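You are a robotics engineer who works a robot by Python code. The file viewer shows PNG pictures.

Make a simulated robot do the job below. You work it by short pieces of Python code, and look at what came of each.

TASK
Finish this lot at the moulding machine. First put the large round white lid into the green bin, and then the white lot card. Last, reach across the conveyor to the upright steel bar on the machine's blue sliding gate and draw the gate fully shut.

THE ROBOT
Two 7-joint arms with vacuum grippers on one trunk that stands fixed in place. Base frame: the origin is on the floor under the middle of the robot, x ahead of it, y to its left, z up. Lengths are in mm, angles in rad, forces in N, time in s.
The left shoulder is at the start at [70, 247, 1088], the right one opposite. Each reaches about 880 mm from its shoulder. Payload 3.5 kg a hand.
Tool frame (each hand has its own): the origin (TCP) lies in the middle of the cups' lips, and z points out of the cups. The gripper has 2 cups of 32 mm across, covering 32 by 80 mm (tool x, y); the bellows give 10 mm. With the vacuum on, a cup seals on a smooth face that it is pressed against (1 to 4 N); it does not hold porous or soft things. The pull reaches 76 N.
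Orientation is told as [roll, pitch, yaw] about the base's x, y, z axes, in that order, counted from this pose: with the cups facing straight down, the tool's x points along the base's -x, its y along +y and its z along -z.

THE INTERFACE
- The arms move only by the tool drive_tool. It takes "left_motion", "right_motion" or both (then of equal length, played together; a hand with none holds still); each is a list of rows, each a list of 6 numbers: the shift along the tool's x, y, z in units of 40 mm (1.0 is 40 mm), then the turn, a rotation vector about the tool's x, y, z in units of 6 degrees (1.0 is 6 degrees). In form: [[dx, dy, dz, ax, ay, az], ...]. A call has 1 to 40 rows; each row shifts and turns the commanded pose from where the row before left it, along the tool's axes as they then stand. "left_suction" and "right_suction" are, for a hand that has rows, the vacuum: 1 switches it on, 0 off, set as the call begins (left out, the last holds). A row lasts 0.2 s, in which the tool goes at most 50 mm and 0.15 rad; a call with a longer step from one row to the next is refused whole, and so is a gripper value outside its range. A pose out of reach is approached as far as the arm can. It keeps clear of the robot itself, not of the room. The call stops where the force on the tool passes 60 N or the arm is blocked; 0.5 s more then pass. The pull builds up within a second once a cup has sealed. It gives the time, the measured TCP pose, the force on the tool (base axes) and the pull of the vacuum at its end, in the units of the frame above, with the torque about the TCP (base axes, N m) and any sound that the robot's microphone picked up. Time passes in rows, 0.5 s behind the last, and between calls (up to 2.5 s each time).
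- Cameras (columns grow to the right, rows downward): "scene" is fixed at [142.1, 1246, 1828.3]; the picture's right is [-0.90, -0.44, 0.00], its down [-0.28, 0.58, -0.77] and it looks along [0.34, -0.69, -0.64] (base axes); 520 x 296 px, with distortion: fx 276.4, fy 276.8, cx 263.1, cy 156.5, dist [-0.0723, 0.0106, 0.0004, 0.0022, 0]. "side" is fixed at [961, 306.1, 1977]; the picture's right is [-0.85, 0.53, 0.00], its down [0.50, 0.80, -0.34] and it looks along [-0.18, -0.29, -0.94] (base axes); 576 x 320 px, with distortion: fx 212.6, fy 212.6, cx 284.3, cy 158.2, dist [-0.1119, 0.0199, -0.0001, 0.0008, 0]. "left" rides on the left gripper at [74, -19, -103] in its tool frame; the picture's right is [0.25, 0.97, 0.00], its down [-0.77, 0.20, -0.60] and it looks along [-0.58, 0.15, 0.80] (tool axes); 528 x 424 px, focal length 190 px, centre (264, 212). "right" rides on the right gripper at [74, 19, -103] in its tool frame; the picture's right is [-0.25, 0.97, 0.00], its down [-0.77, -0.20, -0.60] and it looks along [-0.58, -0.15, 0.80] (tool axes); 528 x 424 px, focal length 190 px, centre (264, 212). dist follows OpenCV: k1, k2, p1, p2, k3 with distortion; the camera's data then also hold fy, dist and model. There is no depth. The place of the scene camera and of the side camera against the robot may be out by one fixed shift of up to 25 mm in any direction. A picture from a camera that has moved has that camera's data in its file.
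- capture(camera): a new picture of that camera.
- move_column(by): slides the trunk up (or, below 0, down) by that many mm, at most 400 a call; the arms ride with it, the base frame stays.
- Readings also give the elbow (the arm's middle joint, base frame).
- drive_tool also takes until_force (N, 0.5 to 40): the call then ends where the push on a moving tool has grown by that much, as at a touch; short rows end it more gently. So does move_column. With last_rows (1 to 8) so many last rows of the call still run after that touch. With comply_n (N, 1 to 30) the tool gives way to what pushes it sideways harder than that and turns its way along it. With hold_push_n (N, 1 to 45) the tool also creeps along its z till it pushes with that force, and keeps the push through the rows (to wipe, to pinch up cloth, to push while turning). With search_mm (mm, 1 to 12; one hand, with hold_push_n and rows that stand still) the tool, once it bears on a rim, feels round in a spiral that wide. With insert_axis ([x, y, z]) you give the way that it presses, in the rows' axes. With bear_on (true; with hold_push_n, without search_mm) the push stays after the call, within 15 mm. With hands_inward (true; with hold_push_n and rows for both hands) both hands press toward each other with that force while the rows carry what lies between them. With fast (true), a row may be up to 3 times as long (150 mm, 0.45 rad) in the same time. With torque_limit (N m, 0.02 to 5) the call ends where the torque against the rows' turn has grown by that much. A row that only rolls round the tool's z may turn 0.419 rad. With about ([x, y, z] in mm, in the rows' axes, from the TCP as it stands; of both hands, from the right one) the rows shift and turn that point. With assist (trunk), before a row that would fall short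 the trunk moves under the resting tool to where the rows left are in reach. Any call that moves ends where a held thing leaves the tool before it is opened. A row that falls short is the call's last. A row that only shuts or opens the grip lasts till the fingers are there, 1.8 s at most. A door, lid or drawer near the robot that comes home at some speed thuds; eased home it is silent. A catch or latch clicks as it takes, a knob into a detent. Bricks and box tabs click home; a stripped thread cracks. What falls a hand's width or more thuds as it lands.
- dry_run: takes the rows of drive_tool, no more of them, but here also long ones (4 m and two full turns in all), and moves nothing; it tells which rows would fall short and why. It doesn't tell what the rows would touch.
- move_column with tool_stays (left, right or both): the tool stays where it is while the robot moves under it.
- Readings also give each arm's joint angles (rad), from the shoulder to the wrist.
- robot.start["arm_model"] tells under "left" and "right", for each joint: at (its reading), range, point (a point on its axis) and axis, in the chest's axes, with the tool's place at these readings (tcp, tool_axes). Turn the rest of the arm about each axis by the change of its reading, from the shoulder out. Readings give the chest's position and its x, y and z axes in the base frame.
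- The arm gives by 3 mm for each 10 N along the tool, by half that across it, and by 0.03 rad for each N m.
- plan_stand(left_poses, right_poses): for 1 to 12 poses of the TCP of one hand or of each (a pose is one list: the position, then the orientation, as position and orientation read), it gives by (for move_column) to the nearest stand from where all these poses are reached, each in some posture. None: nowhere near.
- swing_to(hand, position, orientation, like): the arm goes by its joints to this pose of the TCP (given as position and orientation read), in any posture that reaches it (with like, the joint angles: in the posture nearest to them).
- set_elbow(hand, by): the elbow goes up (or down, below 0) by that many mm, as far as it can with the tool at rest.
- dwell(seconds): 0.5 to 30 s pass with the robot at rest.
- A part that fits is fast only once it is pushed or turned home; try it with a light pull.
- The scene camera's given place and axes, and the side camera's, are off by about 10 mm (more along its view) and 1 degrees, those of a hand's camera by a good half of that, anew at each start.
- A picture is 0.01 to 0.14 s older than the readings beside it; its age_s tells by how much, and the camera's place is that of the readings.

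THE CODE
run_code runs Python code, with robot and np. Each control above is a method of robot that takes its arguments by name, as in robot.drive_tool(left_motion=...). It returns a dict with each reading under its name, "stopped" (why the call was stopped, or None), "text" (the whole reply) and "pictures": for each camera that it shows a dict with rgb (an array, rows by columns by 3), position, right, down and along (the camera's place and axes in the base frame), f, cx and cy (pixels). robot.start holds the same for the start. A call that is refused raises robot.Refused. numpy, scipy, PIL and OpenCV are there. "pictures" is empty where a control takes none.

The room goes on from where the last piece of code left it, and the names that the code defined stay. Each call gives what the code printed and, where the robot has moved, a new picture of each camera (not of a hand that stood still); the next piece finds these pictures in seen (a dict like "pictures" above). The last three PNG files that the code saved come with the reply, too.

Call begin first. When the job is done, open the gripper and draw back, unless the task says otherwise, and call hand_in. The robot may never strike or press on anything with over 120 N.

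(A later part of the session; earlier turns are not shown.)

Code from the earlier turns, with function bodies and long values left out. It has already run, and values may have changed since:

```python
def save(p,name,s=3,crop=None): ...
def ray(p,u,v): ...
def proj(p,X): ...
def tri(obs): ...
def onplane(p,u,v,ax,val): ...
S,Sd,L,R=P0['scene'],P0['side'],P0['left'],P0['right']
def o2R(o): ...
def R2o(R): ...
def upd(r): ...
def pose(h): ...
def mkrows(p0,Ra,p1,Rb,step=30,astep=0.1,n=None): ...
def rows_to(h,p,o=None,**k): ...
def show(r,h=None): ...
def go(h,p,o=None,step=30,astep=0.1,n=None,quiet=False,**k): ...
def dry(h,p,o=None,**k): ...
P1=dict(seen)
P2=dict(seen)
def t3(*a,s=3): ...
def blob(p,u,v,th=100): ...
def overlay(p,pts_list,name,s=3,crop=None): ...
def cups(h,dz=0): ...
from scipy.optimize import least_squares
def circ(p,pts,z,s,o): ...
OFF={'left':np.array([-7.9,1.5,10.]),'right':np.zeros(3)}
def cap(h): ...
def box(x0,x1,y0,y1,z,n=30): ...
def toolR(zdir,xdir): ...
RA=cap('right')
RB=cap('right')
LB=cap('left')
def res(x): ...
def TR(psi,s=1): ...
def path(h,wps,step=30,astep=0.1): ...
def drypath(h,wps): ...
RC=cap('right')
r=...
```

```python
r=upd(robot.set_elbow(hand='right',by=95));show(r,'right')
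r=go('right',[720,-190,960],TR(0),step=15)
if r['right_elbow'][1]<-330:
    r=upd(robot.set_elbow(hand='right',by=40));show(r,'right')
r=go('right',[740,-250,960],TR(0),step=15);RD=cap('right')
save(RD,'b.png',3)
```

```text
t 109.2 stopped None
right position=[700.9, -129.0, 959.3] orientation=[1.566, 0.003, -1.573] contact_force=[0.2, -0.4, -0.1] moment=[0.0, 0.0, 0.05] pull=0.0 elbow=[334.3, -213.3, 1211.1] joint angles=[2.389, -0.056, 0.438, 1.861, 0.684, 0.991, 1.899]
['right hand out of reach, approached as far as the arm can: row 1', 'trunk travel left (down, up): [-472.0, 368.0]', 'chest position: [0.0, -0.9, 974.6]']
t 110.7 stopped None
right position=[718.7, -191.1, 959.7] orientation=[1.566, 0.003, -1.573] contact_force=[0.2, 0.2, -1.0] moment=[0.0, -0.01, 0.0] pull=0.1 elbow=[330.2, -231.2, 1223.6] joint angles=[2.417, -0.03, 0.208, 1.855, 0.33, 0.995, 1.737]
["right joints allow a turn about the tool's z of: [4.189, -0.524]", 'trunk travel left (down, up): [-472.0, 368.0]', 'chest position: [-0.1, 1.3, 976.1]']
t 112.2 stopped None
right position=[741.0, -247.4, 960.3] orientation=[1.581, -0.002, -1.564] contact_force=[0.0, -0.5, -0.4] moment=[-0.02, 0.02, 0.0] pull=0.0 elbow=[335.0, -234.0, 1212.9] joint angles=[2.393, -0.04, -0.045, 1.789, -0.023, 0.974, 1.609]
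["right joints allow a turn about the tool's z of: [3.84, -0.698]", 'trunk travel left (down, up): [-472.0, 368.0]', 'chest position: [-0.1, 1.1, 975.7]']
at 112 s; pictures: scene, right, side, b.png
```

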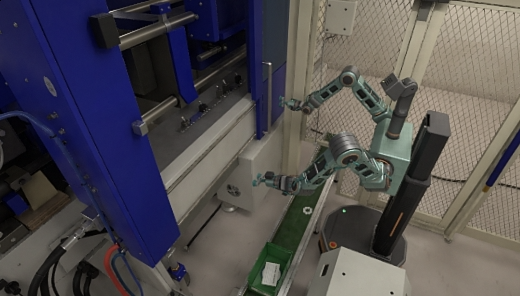

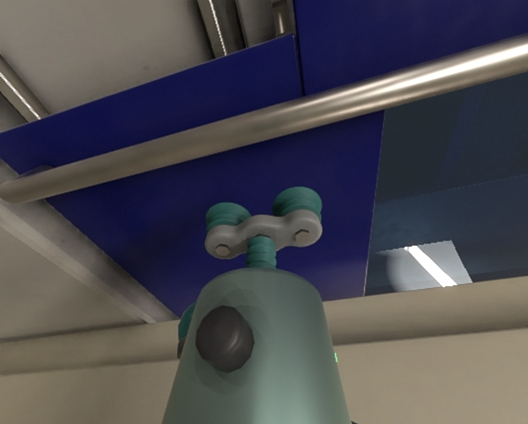

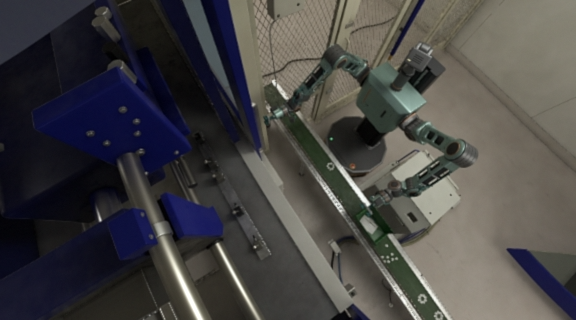

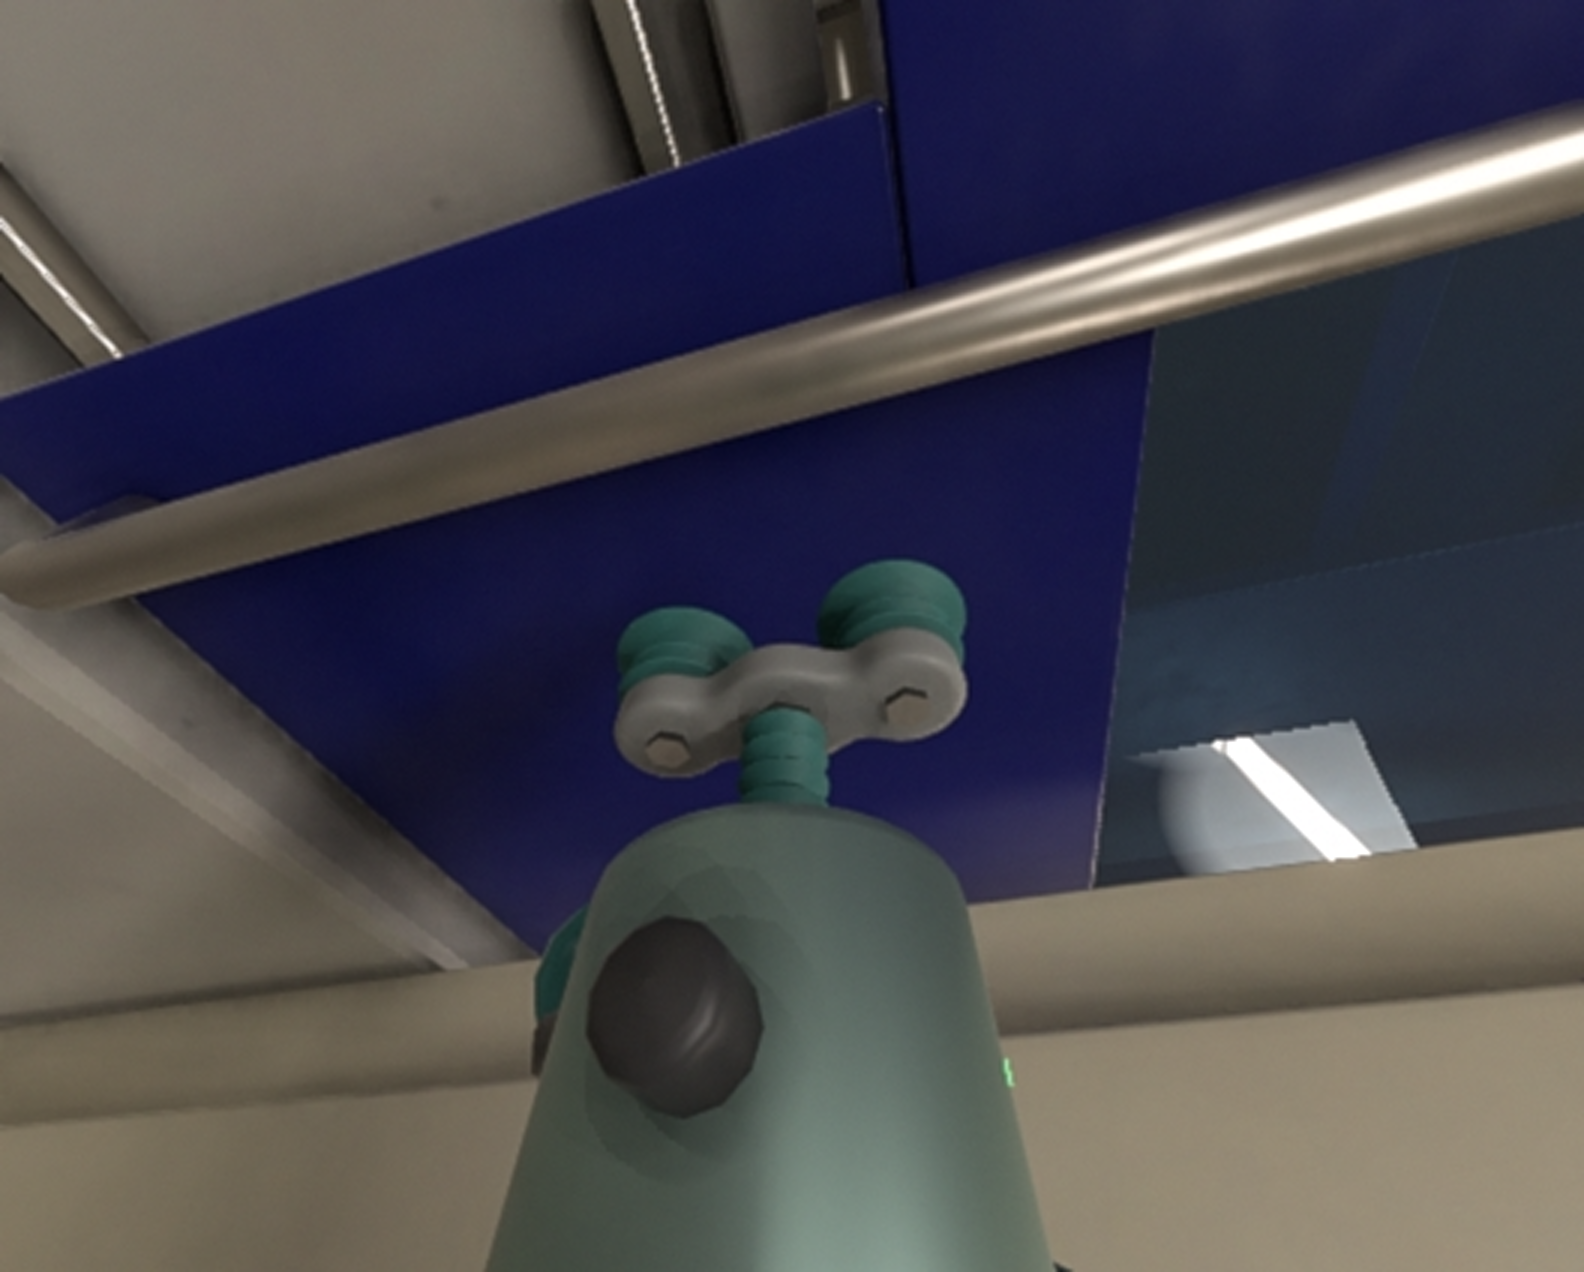

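```python
def fitbar(obs,x0):
    def res(x):
        out=[]
        for p,u,v in obs:
            o,d=ray(p,(u+.5)/3-.5,(v+.5)/3-.5)
            n=np.array([-d[1],d[0]]);n/=np.linalg.norm(n)
            out.append(abs((x[:2]-o[:2])@n)-x[2])
        return out
    s=least_squares(res,x0);return s.x.round(1),np.round(s.fun,1)
obs=[(RC,1000,583),(RC,1000,633),(RC,1300,520),(RC,1300,577),(RC,550,674),(RC,550,720),
     (RD,600,381),(RD,600,476),(RD,910,289),(RD,910,393),(RD,1400,152),(RD,1400,265)]
print(fitbar(obs,[798,-205,11]))
print('step inner',t3((RC,917,463),(RD,882,105)))
# window's lower edge (horizontal line on the gate's face)
for x in (835,845,850,855,865):
    print(x,onplane(RC,1089/3,530/3,0,x),onplane(RD,1150/3,340/3,0,x),onplane(RB,700/3,629/3,0,x))
print('low corner',t3((RC,297,615),(RA,738,301)),'top corner',t3((RC,912,335),(LB,172,410)))
```

```text
(array([ 789.5, -202.7,   10.8]), array([-0.8, -0.5, -0.8,  0.7,  0.8, -1.2,  0.4,  0.3,  0.7,  0.1, -0.4,
        0.6]))
step inner (array([ 840.9, -154.2, 1011.4]), [0.7, 0.7])
835 [ 835.  -204.3 1085. ] [ 835.  -230.4 1083.6] [ 835.  -291.6 1086. ]
845 [ 845.  -210.7 1089.2] [ 845.  -233.4 1088.7] [ 845.  -294.9 1089.2]
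850 [ 850.  -213.8 1091.3] [ 850.  -234.9 1091.3] [ 850.  -296.5 1090.9]
855 [ 855.  -217.  1093.4] [ 855.  -236.4 1093.9] [ 855.  -298.2 1092.5]
865 [ 865.  -223.3 1097.6] [ 865.  -239.4 1099. ] [ 865.  -301.5 1095.8]
low corner (array([ 845.3, -155.2,  679. ]), [0.0, 0.0]) top corner (array([ 844.1, -104. , 1015.5]), [1.6, 1.6])
at 112 s; pictures: none, as the robot has not moved
```

```python
r=go('right',[811,-250,960],TR(0),step=5,until_force=3)
if not r['stopped']:
    r=go('right',[811,-215,960],TR(0),step=2.5,until_force=4)
```

```text
t 115.8 stopped None
right position=[813.7, -252.7, 961.0] orientation=[1.567, -0.001, -1.572] contact_force=[-0.7, 0.9, 0.6] moment=[-0.03, 0.02, -0.02] pull=0.2 elbow=[365.0, -238.2, 1178.8] joint angles=[2.255, -0.024, -0.044, 1.478, -0.009, 0.789, 1.614]
["right joints allow a turn about the tool's z of: [3.84, -0.873]", 'trunk travel left (down, up): [-472.0, 368.0]', 'chest position: [-0.1, 1.2, 975.8]']
t 119.2 stopped stopped in row 14 (right hand): the force on the tool changed by as much as was asked; the commanded pose now lies on the row's line, as far along as the tool got
right position=[810.4, -224.4, 959.7] orientation=[1.567, -0.001, -1.572] contact_force=[0.3, -1.8, 0.3] moment=[0.0, 0.02, 0.05] pull=0.1 elbow=[365.1, -232.1, 1179.6] joint angles=[2.258, -0.044, 0.028, 1.489, 0.077, 0.798, 1.632]
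["right joints allow a turn about the tool's z of: [3.84, -0.873]", 'trunk travel left (down, up): [-472.0, 368.0]', 'chest position: [-0.1, 0.8, 975.8]', "stopped in row 14 (right hand): the force on the tool changed by as much as was asked; the commanded pose now lies on the row's line, as far along as the tool got"]
at 119 s; pictures: scene, right, side
```

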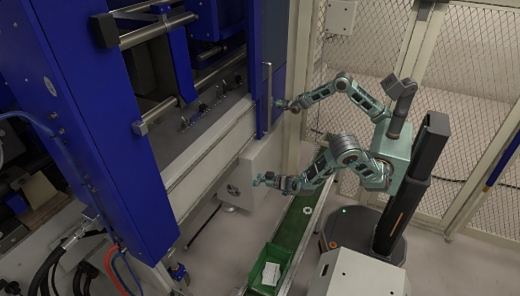

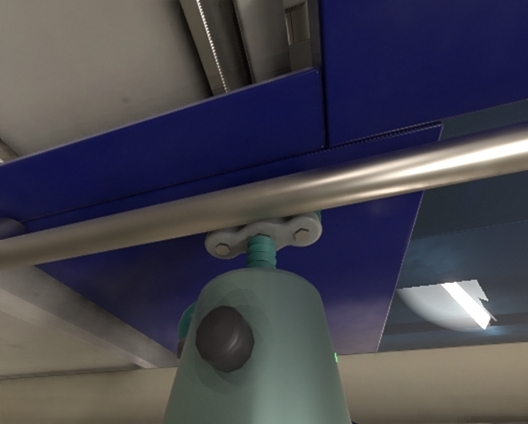

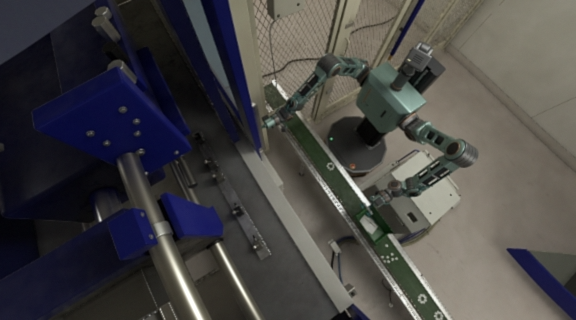

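```python
r=go('right',[811,-180,960],TR(0),step=4,until_force=35)
```

```text
t 122.1 stopped None
right position=[809.9, -183.7, 959.6] orientation=[1.566, -0.001, -1.572] contact_force=[-0.6, -9.4, 1.9] moment=[0.01, 0.02, 0.14] pull=0.1 elbow=[367.7, -216.4, 1174.9] joint angles=[2.25, -0.077, 0.134, 1.47, 0.208, 0.784, 1.662]
["right joints allow a turn about the tool's z of: [4.014, -0.698]", 'trunk travel left (down, up): [-472.0, 368.0]', 'chest position: [0.6, -2.5, 975.4]']
at 122 s; pictures: scene, right, side
```

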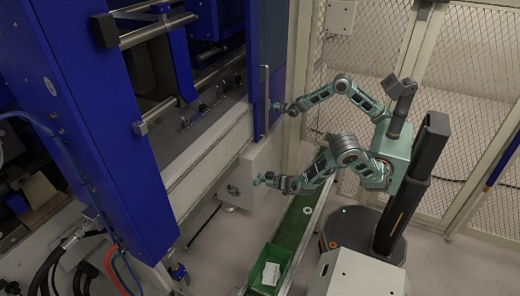

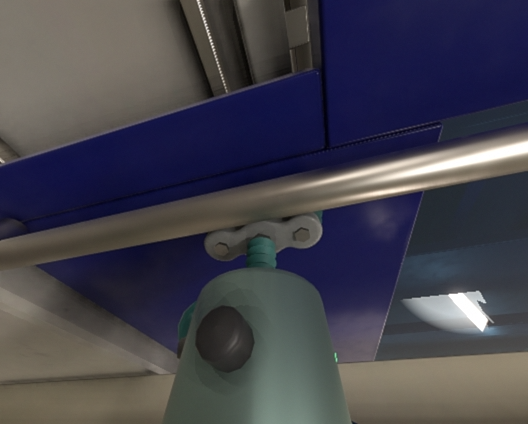

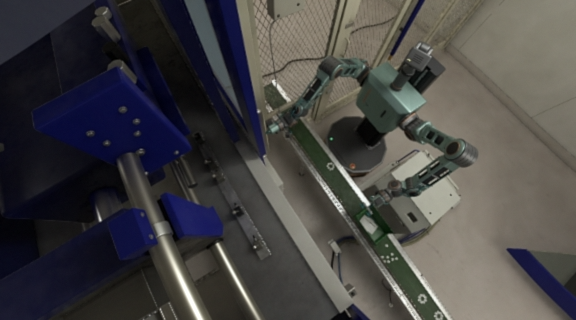

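```python
def tcp_for(by,psi,depth=20,lat=22,z=960,bx=789.5):
    a=np.radians(psi)
    return [bx+depth*np.cos(a)+lat*np.sin(a),by+depth*np.sin(a)-lat*np.cos(a),z]
r=go('right',tcp_for(-30,4),TR(4),step=5,until_force=25)
if not r['stopped']:
    r=go('right',tcp_for(110,10),TR(10),step=5,until_force=25)
```

```text
t 128.0 stopped None
right position=[812.1, -50.2, 960.3] orientation=[1.579, 0.001, -1.499] contact_force=[-0.3, -9.0, -1.7] moment=[0.04, -0.03, 0.16] pull=0.1 elbow=[371.2, -168.9, 1154.5] joint angles=[2.178, -0.195, 0.363, 1.312, 0.393, 0.733, 1.641]
["right joints allow a turn about the tool's z of: [4.363, -0.349]", 'trunk travel left (down, up): [-472.0, 368.0]', 'chest position: [1.0, -2.4, 975.0]']
t 134.3 stopped None
right position=[813.8, 91.9, 959.2] orientation=[1.569, -0.001, -1.405] contact_force=[-0.7, -9.5, -1.9] moment=[0.04, -0.03, 0.16] pull=0.0 elbow=[392.9, -130.2, 1089.4] joint angles=[1.972, -0.265, 0.731, 0.969, 0.415, 0.672, 1.236]
["right joints allow a turn about the tool's z of: [4.363, -0.524]", 'trunk travel left (down, up): [-472.0, 368.0]', 'chest position: [0.9, -2.3, 975.1]']
at 134 s; pictures: scene, right, side
```

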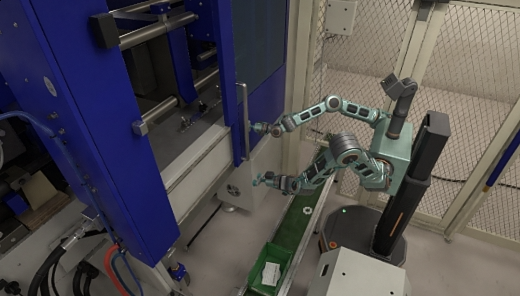

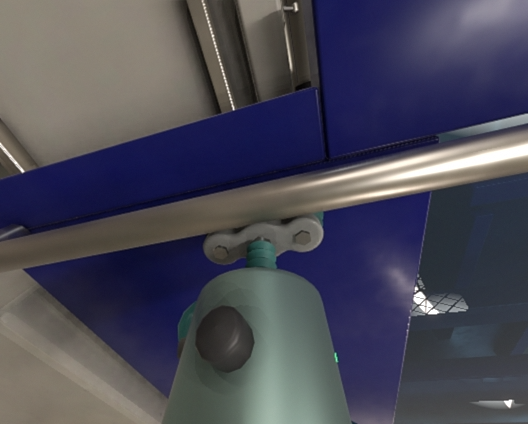

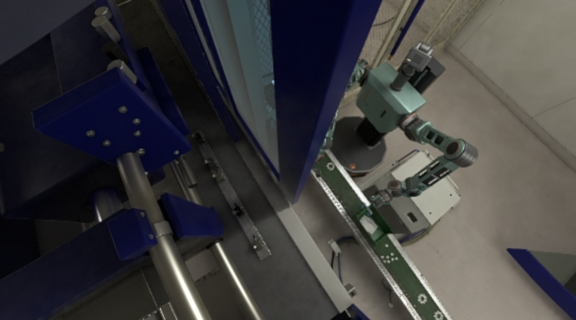

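```python
go('right',[811,62,960],TR(10),step=8)
go('right',[720,40,960],TR(8),step=15)
r=go('right',[660,-100,960],TR(0),step=20)
if r['right_elbow'][1]<-320:
    r=upd(robot.set_elbow(hand='right',by=40));show(r,'right')
r=go('right',[640,-200,960],TR(0),step=20)
dry('left',[700,200,960],TR(0))
```

```text
t 135.6 stopped None
right position=[809.0, 65.9, 961.5] orientation=[1.569, 0.0, -1.397] contact_force=[-0.3, 0.4, -1.4] moment=[-0.02, 0.01, 0.01] pull=0.1 elbow=[396.7, -158.8, 1103.7] joint angles=[2.021, -0.192, 0.71, 1.094, 0.377, 0.712, 1.248]
["right joints allow a turn about the tool's z of: [4.363, -0.698]", 'trunk travel left (down, up): [-472.0, 368.0]', 'chest position: [-0.6, -0.6, 975.8]']
t 137.4 stopped None
right position=[721.1, 40.2, 958.9] orientation=[1.571, 0.001, -1.419] contact_force=[-0.1, 0.1, -0.4] moment=[-0.01, -0.02, -0.01] pull=0.0 elbow=[380.6, -204.4, 1147.4] joint angles=[2.129, -0.056, 0.874, 1.541, 0.651, 0.984, 1.4]
["right joints allow a turn about the tool's z of: [4.712, -0.873]", 'trunk travel left (down, up): [-472.0, 368.0]', 'chest position: [-0.7, -0.6, 975.8]']
t 139.4 stopped None
right position=[659.3, -99.2, 959.6] orientation=[1.576, -0.005, -1.575] contact_force=[-0.2, -0.6, -0.6] moment=[-0.01, -0.01, 0.0] pull=0.1 elbow=[383.7, -311.6, 1139.3] joint angles=[2.1, 0.257, 1.058, 1.929, 1.251, 1.215, 1.754]
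["right joints allow a turn about the tool's z of: [5.061, -2.269]", 'trunk travel left (down, up): [-472.0, 368.0]', 'chest position: [0.6, -0.1, 974.2]']
t 141.0 stopped None
right position=[638.1, -201.5, 961.6] orientation=[1.569, 0.003, -1.578] contact_force=[-0.7, 0.9, -0.4] moment=[0.0, 0.01, 0.0] pull=0.2 elbow=[313.7, -371.7, 1207.0] joint angles=[2.4, 0.405, 0.59, 2.152, 0.588, 1.208, 1.45]
["right joints allow a turn about the tool's z of: [4.538, -1.571]", 'trunk travel left (down, up): [-472.0, 368.0]', 'chest position: [0.7, -0.4, 974.6]']
every row is in reach
at 141 s; pictures: scene, right, side
```

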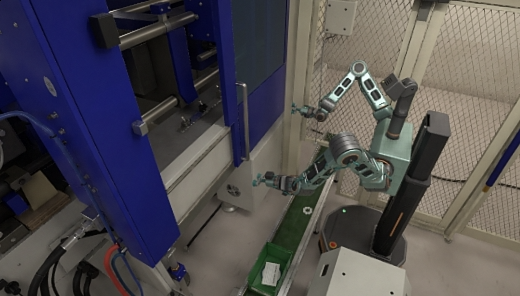

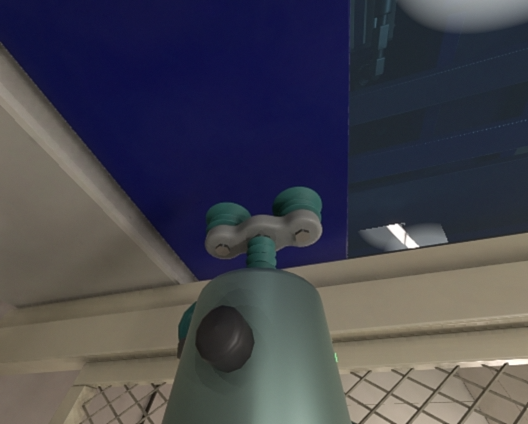

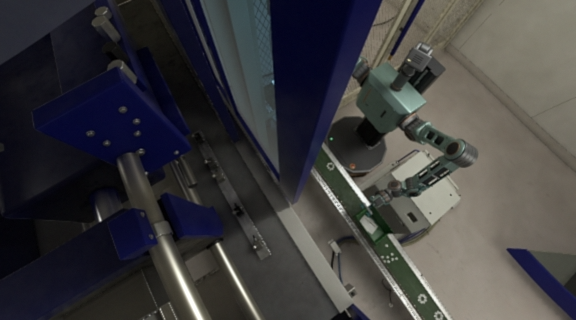

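```python
r=upd(robot.set_elbow(hand='right',by=50));show(r,'right')
r=go('left',[700,190,960],TR(0),step=20);LC=cap('left')
r=go('left',[740,62,960],TR(0),step=15);LD=cap('left')
save(LC,'a.png',3);save(LD,'b.png',3)
```

```text
t 142.1 stopped None
right position=[637.4, -202.5, 962.8] orientation=[1.565, 0.004, -1.575] contact_force=[-0.9, 0.3, 0.4] moment=[0.01, 0.01, -0.03] pull=0.0 elbow=[301.3, -278.8, 1242.6] joint angles=[2.506, 0.119, 0.361, 2.15, 0.592, 1.161, 1.815]
['trunk travel left (down, up): [-472.0, 368.0]', 'chest position: [0.7, -0.6, 975.9]']
t 145.8 stopped None
left position=[698.9, 189.7, 957.7] orientation=[1.57, -0.001, -1.569] contact_force=[0.0, -0.5, 0.0] moment=[0.02, -0.04, 0.02] pull=0.1 elbow=[315.0, 180.2, 1228.0] joint angles=[2.456, -0.168, 0.117, 1.932, 0.382, 1.016, -1.182]
["left joints allow a turn about the tool's z of: [0.175, -6.283]", 'trunk travel left (down, up): [-472.0, 368.0]', 'chest position: [0.7, -0.4, 976.2]']
t 148.0 stopped None
left position=[740.9, 64.1, 962.5] orientation=[1.57, -0.003, -1.569] contact_force=[0.8, -0.5, 1.0] moment=[0.01, 0.0, -0.02] pull=0.0 elbow=[345.3, 162.7, 1186.6] joint angles=[2.309, -0.206, 0.461, 1.606, 0.71, 0.834, -1.23]
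["left joints allow a turn about the tool's z of: [0.349, -6.283]", 'trunk travel left (down, up): [-472.0, 368.0]', 'chest position: [0.3, 0.8, 976.2]']
at 148 s; pictures: scene, left, side, a.png, b.png
```

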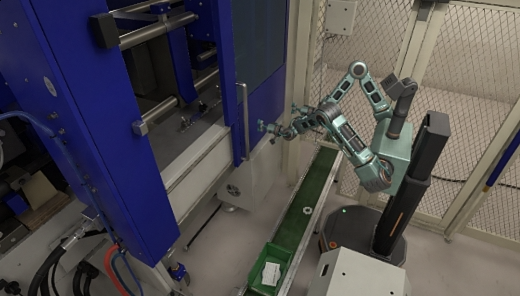

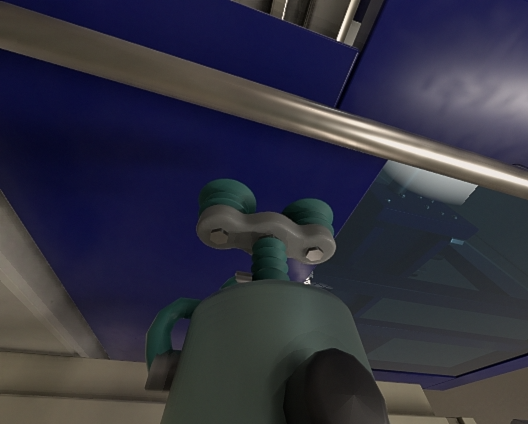

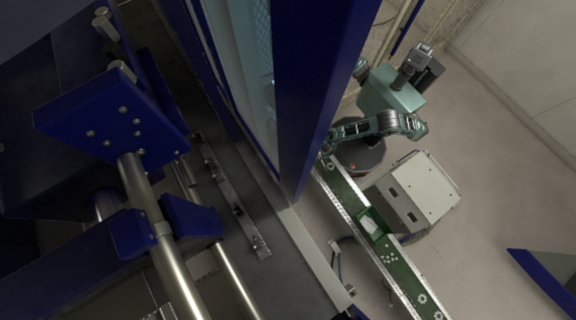

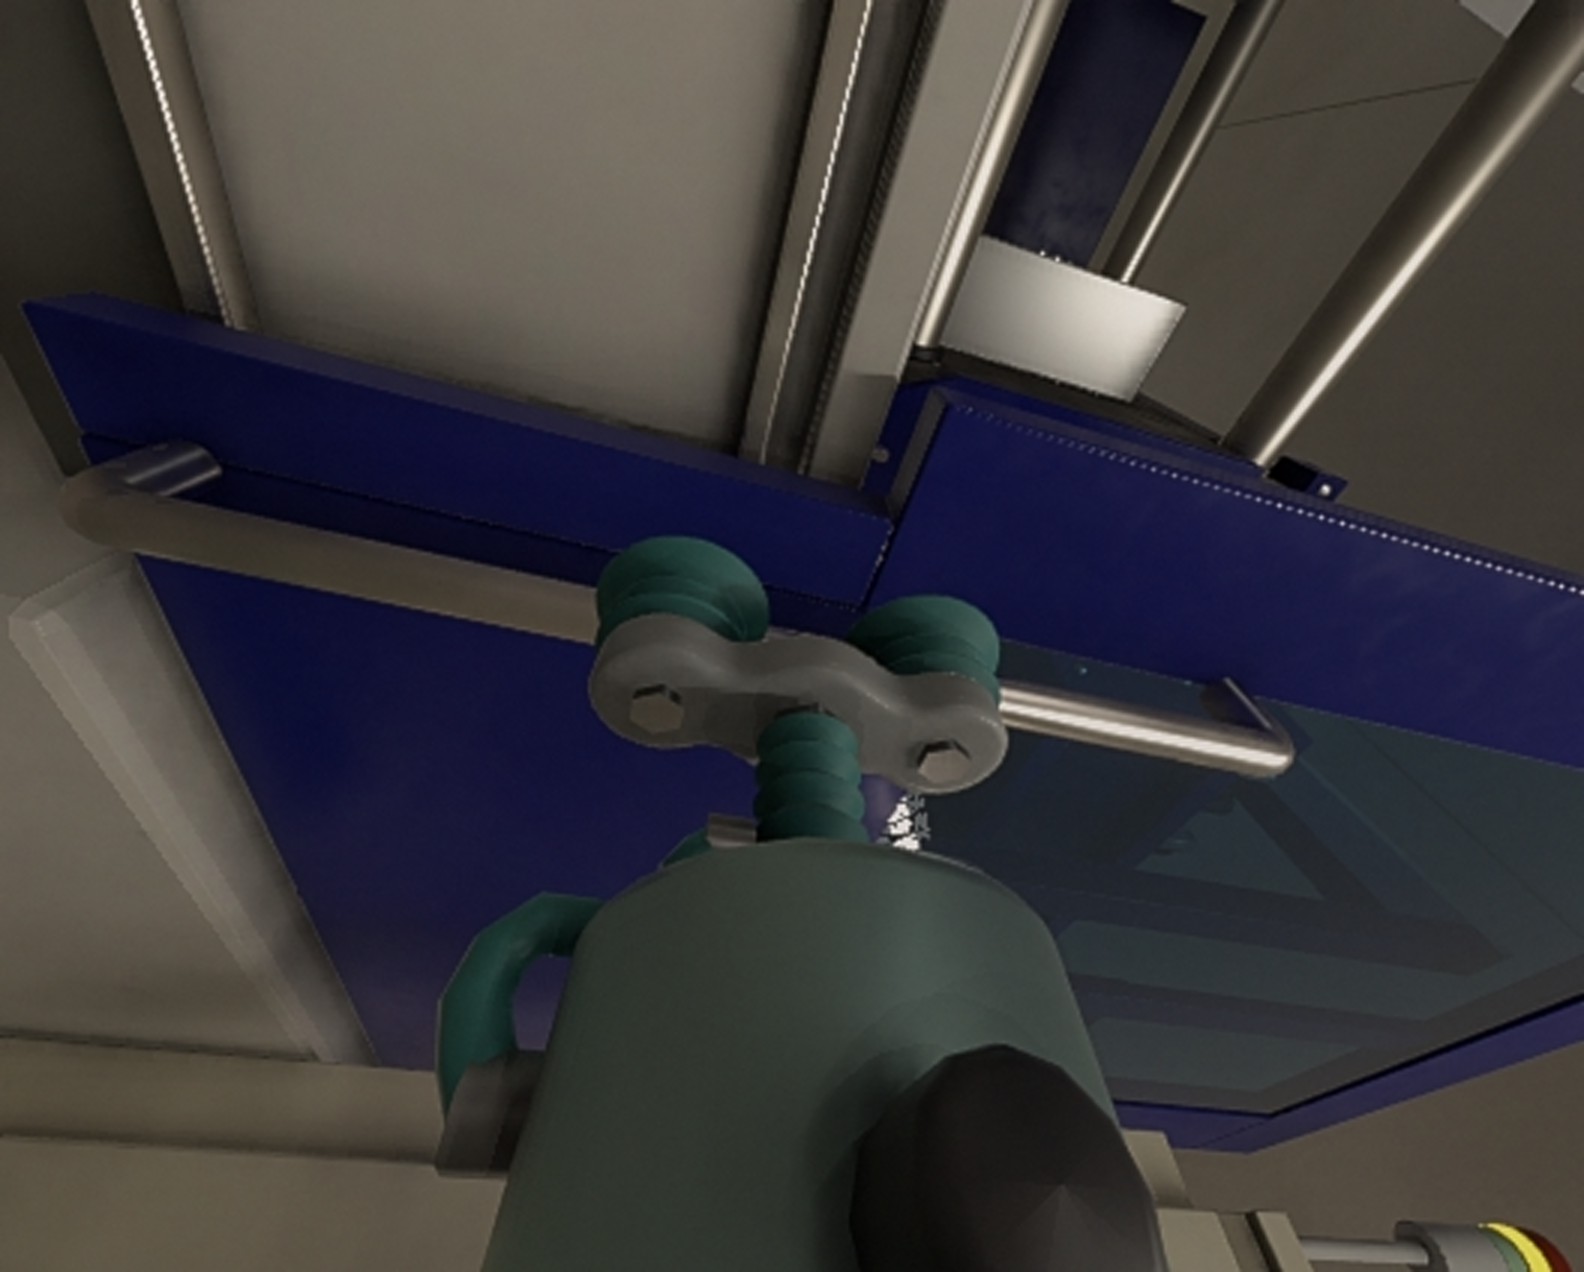

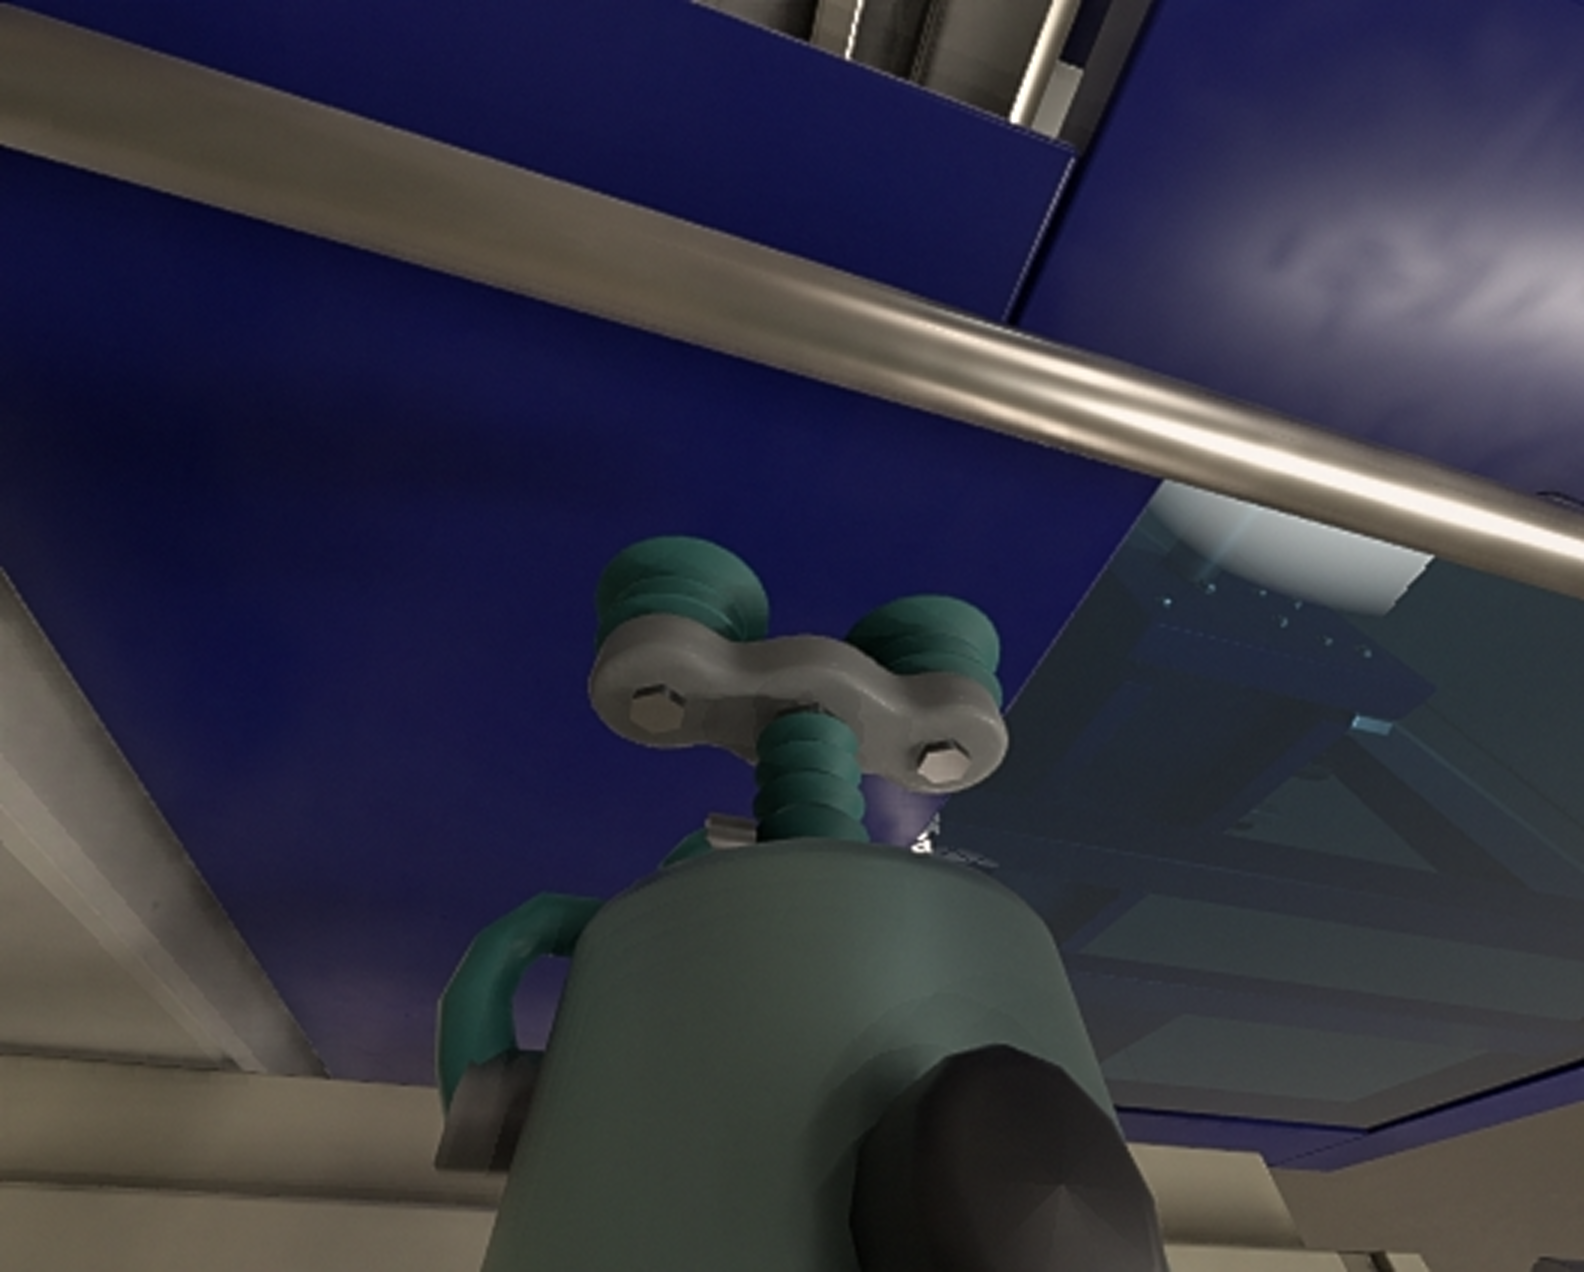

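```python
obs=[(LC,300,525),(LC,300,587),(LC,550,578),(LC,550,634),(LC,1100,701),(LC,1100,745),
     (LD,300,100),(LD,300,222),(LD,750,241),(LD,750,355),(LD,1300,422),(LD,1300,515)]
b,e=fitbar(obs,[790,110,11]);print(b,e)
assert abs(b[0]-790)<8 and abs(b[1]-112)<12
r=go('left',[810,62,960],TR(0),step=5,until_force=3)
if not r['stopped']:
    r=go('left',[810,100,960],TR(0),step=2.5,until_force=4)
```

```text
[790.6 110.1  10.3] [ 1.   0.5  1.1 -0.4 -1.5  0.5 -0.1 -0.8  0.3 -0.1 -0.8  0.3]
t 151.3 stopped None
left position=[808.1, 58.8, 960.4] orientation=[1.577, -0.001, -1.576] contact_force=[0.4, 0.4, -0.4] moment=[0.01, 0.03, 0.04] pull=0.1 elbow=[369.0, 158.4, 1151.2] joint angles=[2.18, -0.22, 0.367, 1.314, 0.508, 0.719, -1.414]
["left joints allow a turn about the tool's z of: [0.349, -6.283]", 'trunk travel left (down, up): [-472.0, 368.0]', 'chest position: [0.2, 0.6, 976.0]']
t 154.7 stopped stopped in row 15 (left hand): the force on the tool changed by as much as was asked; the commanded pose now lies on the row's line, as far along as the tool got
left position=[811.9, 88.2, 960.1] orientation=[1.567, 0.002, -1.57] contact_force=[0.6, -2.3, -0.8] moment=[-0.06, -0.03, 0.03] pull=0.1 elbow=[373.1, 177.2, 1155.9] joint angles=[2.197, -0.173, 0.335, 1.354, 0.454, 0.731, -1.438]
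["left joints allow a turn about the tool's z of: [0.524, -6.283]", 'trunk travel left (down, up): [-471.0, 369.0]', 'chest position: [1.0, 0.1, 975.2]', "stopped in row 15 (left hand): the force on the tool changed by as much as was asked; the commanded pose now lies on the row's line, as far along as the tool got"]
at 155 s; pictures: scene, left, side
```

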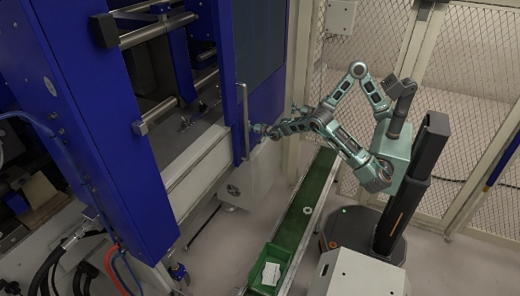

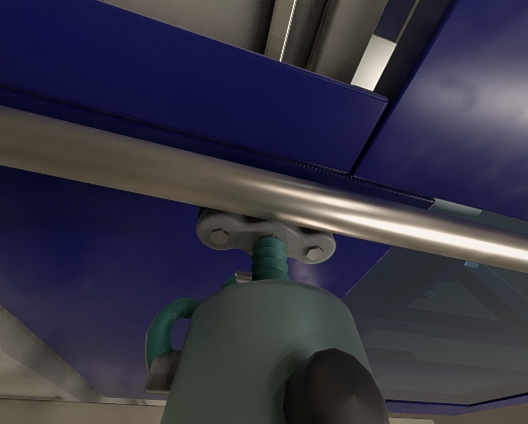

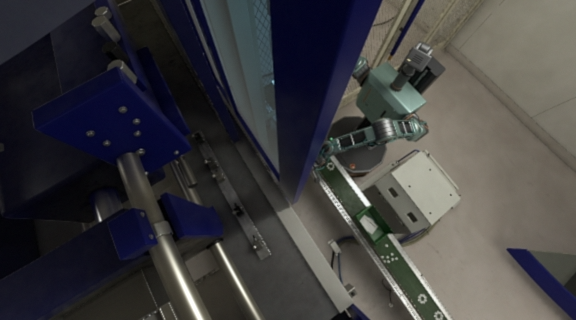

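```python
for by,psi in((250,0),(390,6),(520,14)):
    r=go('left',tcp_for(by,psi),TR(psi),step=5,until_force=25)
    if r['stopped']: break
```

```text
t 160.8 stopped None
left position=[807.8, 224.8, 959.2] orientation=[1.567, 0.004, -1.572] contact_force=[1.3, -10.3, 0.0] moment=[0.04, 0.02, 0.13] pull=0.1 elbow=[363.6, 234.4, 1179.3] joint angles=[2.264, -0.026, 0.04, 1.501, 0.066, 0.805, -1.539]
["left joints allow a turn about the tool's z of: [0.873, -6.283]", 'trunk travel left (down, up): [-471.0, 369.0]', 'chest position: [0.5, -1.3, 976.3]']
t 167.3 stopped None
left position=[811.9, 371.4, 960.0] orientation=[1.576, 0.003, -1.463] contact_force=[0.8, -8.9, -3.3] moment=[0.02, -0.03, 0.16] pull=0.1 elbow=[364.9, 297.1, 1168.8] joint angles=[2.232, 0.122, -0.176, 1.429, -0.136, 0.78, -1.6]
["left joints allow a turn about the tool's z of: [2.094, -6.283]", 'trunk travel left (down, up): [-471.0, 369.0]', 'chest position: [0.4, -0.9, 976.4]']
t 173.2 stopped None
left position=[813.7, 501.1, 960.1] orientation=[1.572, -0.003, -1.328] contact_force=[0.2, -9.6, -2.3] moment=[0.26, 0.0, 0.21] pull=0.0 elbow=[372.1, 350.8, 1140.1] joint angles=[2.164, 0.267, -0.291, 1.241, -0.178, 0.672, -1.58]
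["left joints allow a turn about the tool's z of: [4.189, -6.283]", 'trunk travel left (down, up): [-471.0, 369.0]', 'chest position: [1.2, -1.0, 975.5]']
at 173 s; pictures: scene, left, side
```

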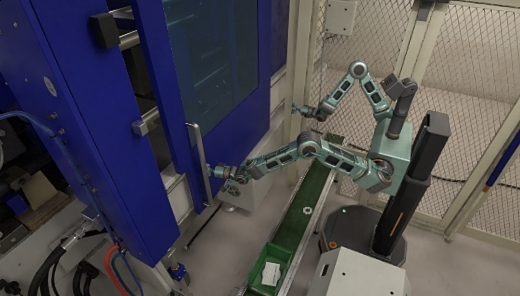

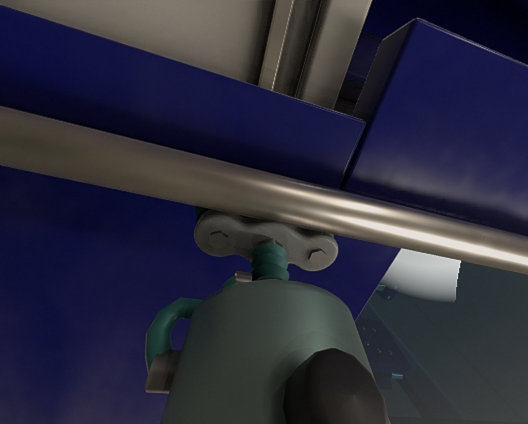

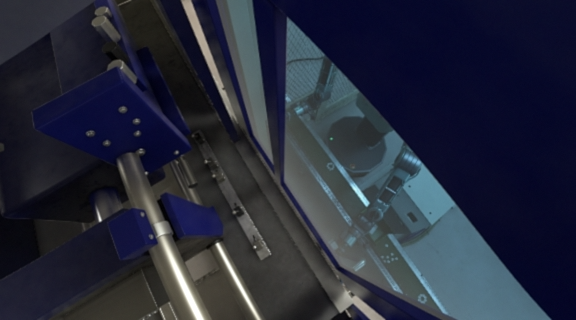

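```python
dry('left',tcp_for(680,22,depth=22),TR(22))
r=go('left',tcp_for(590,17,depth=22),TR(17),step=4,until_force=12)
if not r['stopped']:
    r=go('left',tcp_for(665,21,depth=22),TR(21),step=2,until_force=12)
```

```text
every row is in reach
t 177.5 stopped None
left position=[817.6, 576.7, 958.8] orientation=[1.571, 0.0, -1.275] contact_force=[-1.1, -11.2, -0.6] moment=[0.04, -0.03, 0.23] pull=0.0 elbow=[369.0, 384.4, 1112.3] joint angles=[2.086, 0.368, -0.328, 1.044, -0.213, 0.574, -1.571]
["left joints allow a turn about the tool's z of: [4.189, -6.283]", 'trunk travel left (down, up): [-471.0, 369.0]', 'chest position: [1.0, -1.0, 975.0]']
t 181.0 stopped stopped in row 15 (left hand): the force on the tool changed by as much as was asked; the commanded pose now lies on the row's line, as far along as the tool got
left position=[817.2, 593.2, 959.0] orientation=[1.577, -0.001, -1.252] contact_force=[0.2, -11.4, -0.1] moment=[0.03, -0.01, 0.22] pull=0.1 elbow=[371.7, 392.2, 1101.7] joint angles=[2.061, 0.386, -0.333, 0.993, -0.201, 0.555, -1.55]
["left joints allow a turn about the tool's z of: [4.189, -6.283]", 'trunk travel left (down, up): [-470.0, 370.0]', 'chest position: [1.3, -1.3, 975.0]', 'heard: thud', "stopped in row 15 (left hand): the force on the tool changed by as much as was asked; the commanded pose now lies on the row's line, as far along as the tool got"]
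at 181 s; pictures: scene, left, side
```

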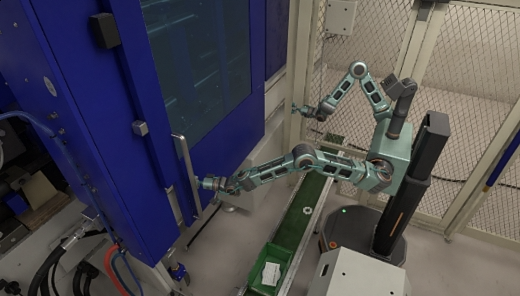

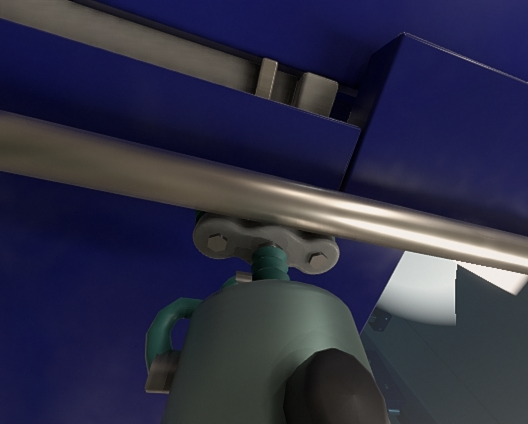

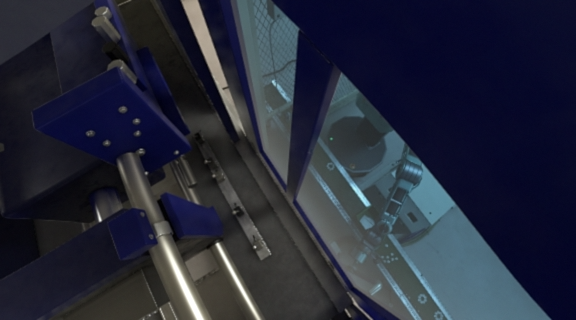

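```python
p,Rm=pose('left')
r=go('left',p+[0,10,0],step=1,until_force=18)
save(robot.capture(camera='scene')['pictures']['scene'],'a.png',5,(60,0,280,270))
```

```text
t 183.5 stopped None
left position=[820.4, 593.5, 959.1] orientation=[1.572, -0.002, -1.243] contact_force=[2.6, -24.6, -4.0] moment=[0.12, -0.1, 0.57] pull=0.1 elbow=[374.4, 389.9, 1104.1] joint angles=[2.056, 0.389, -0.33, 0.979, -0.187, 0.543, -1.541]
["left joints allow a turn about the tool's z of: [4.189, -6.283]", 'trunk travel left (down, up): [-470.0, 370.0]', 'chest position: [0.8, -3.4, 973.4]']
at 183 s; pictures: scene, side, a.png
```

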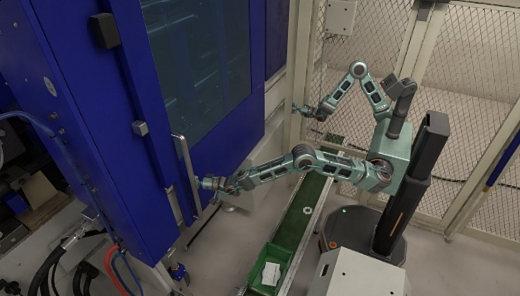

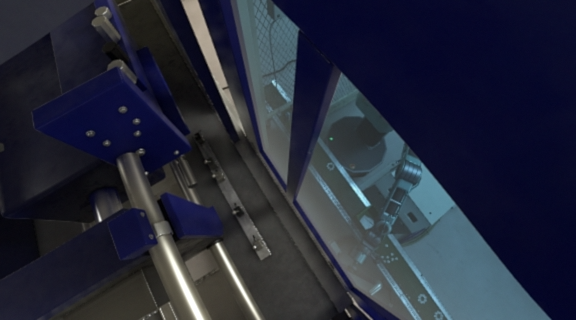

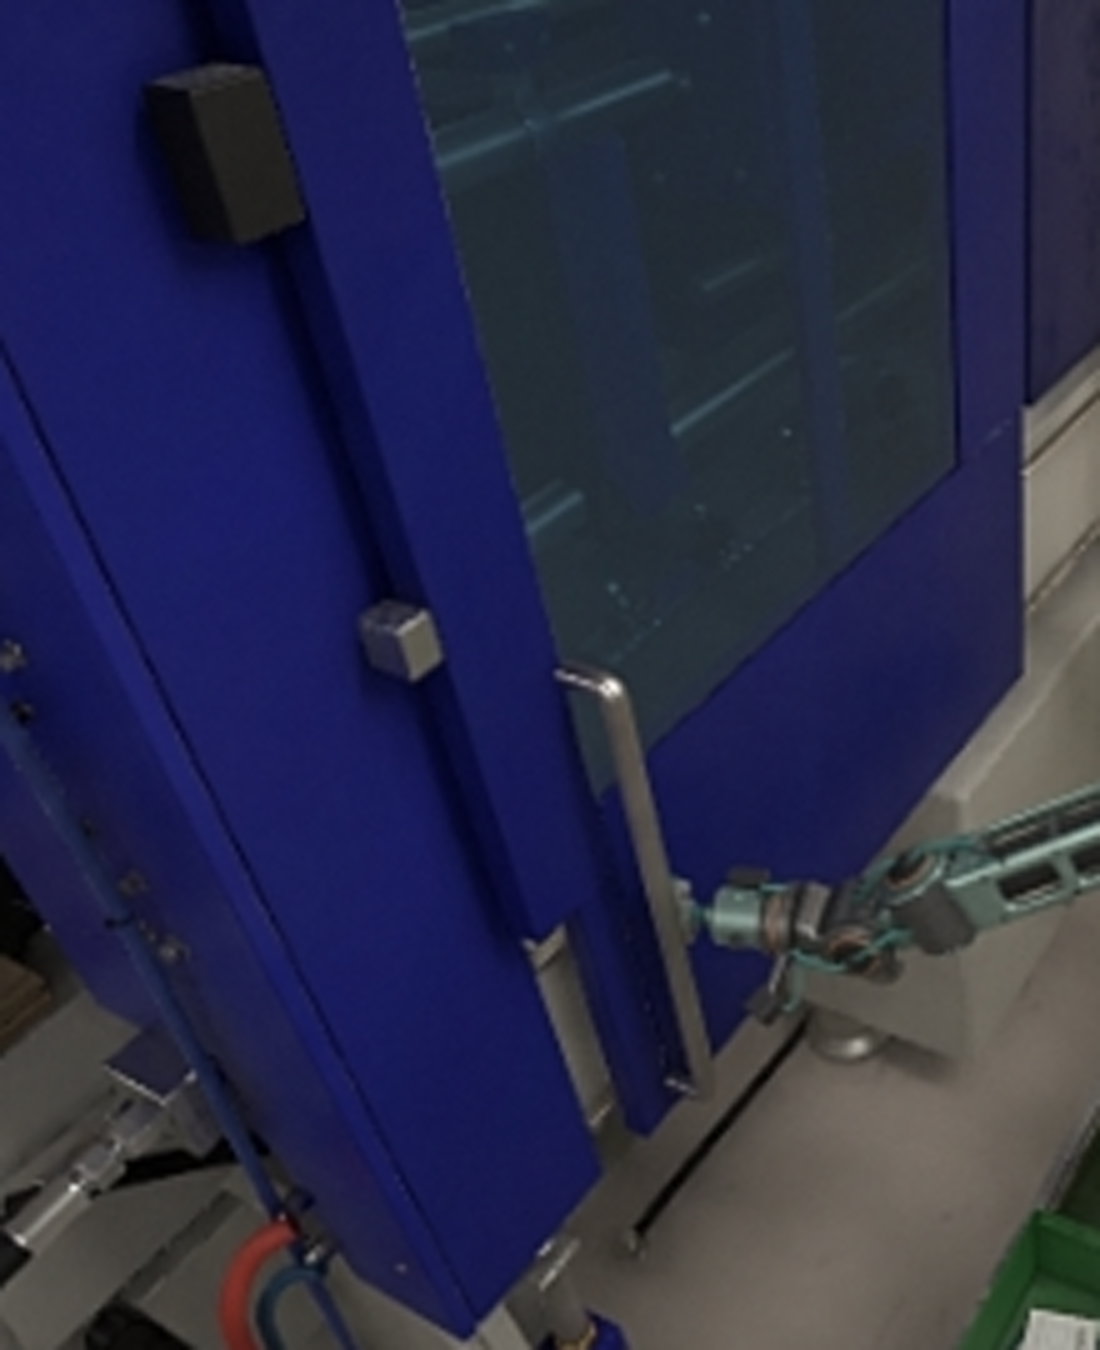

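```python
p,Rm=pose('left')
go('left',p+[-3,-38,0],step=4)
go('left',[725,525,960],TR(18),step=12)
Rv=o2R([0,-1.35,0.35])
dry('left',[670,640,1170],Rv)
```

```text
t 185.9 stopped None
left position=[814.2, 568.7, 958.0] orientation=[1.571, -0.002, -1.245] contact_force=[0.0, 0.4, 0.4] moment=[0.01, -0.03, 0.04] pull=0.1 elbow=[373.7, 374.2, 1118.9] joint angles=[2.108, 0.339, -0.323, 1.098, -0.152, 0.599, -1.541]
["left joints allow a turn about the tool's z of: [4.189, -6.283]", 'trunk travel left (down, up): [-470.0, 370.0]', 'chest position: [-0.3, 0.1, 974.4]']
t 188.2 stopped None
left position=[723.6, 522.9, 961.1] orientation=[1.572, -0.004, -1.254] contact_force=[-0.1, -0.6, 1.0] moment=[0.0, 0.01, 0.01] pull=0.1 elbow=[333.3, 351.8, 1193.8] joint angles=[2.351, 0.264, -0.398, 1.618, -0.225, 0.867, -1.632]
["left joints allow a turn about the tool's z of: [4.363, -6.109]", 'trunk travel left (down, up): [-470.0, 370.0]', 'chest position: [-0.3, -0.0, 974.2]']
every row is in reach
at 188 s; pictures: scene, left, side
```

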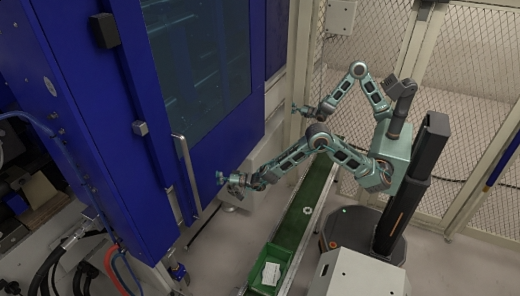

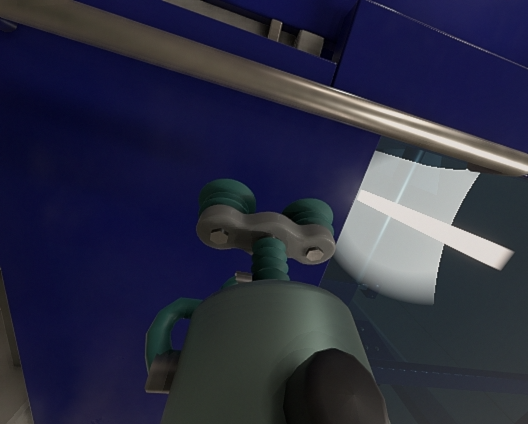

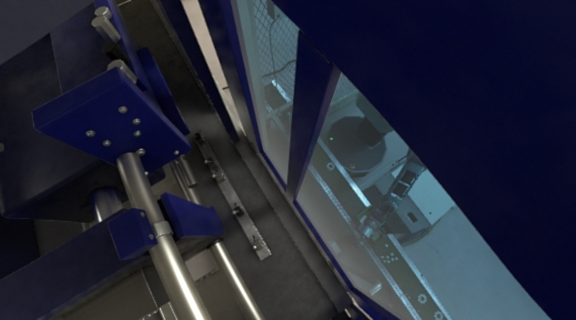

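```python
go('left',[650,520,1000],TR(15),step=20)
dry('left',[650,660,1200],TR(10))
r=go('left',[650,660,1200],TR(10),step=20);LE=cap('left')
save(LE,'a.png',3);save(LE,'b.png',8,(280,70,440,200))
save(robot.capture(camera='scene')['pictures']['scene'],'c.png',5,(60,0,280,270))
```

```text
t 189.6 stopped None
left position=[651.4, 524.0, 1000.0] orientation=[1.567, -0.004, -1.311] contact_force=[0.5, -0.2, 0.8] moment=[0.0, -0.03, -0.04] pull=0.0 elbow=[297.5, 337.7, 1236.8] joint angles=[2.51, 0.201, -0.641, 1.855, -0.611, 0.901, -1.829]
["left joints allow a turn about the tool's z of: [4.887, -5.934]", 'trunk travel left (down, up): [-470.0, 370.0]', 'chest position: [-0.2, 0.1, 973.9]']
every row is in reach
t 192.6 stopped None
left position=[650.3, 656.7, 1199.1] orientation=[1.567, 0.008, -1.403] contact_force=[-0.4, 0.4, 0.3] moment=[-0.01, -0.01, 0.02] pull=0.0 elbow=[238.6, 407.0, 1246.6] joint angles=[2.655, 0.396, -0.867, 1.196, -0.78, 0.258, -1.639]
["left joints allow a turn about the tool's z of: [4.887, -5.934]", 'trunk travel left (down, up): [-470.0, 370.0]', 'chest position: [-0.3, 0.2, 973.9]']
at 193 s; pictures: scene, left, side, a.png, b.png, c.png
```

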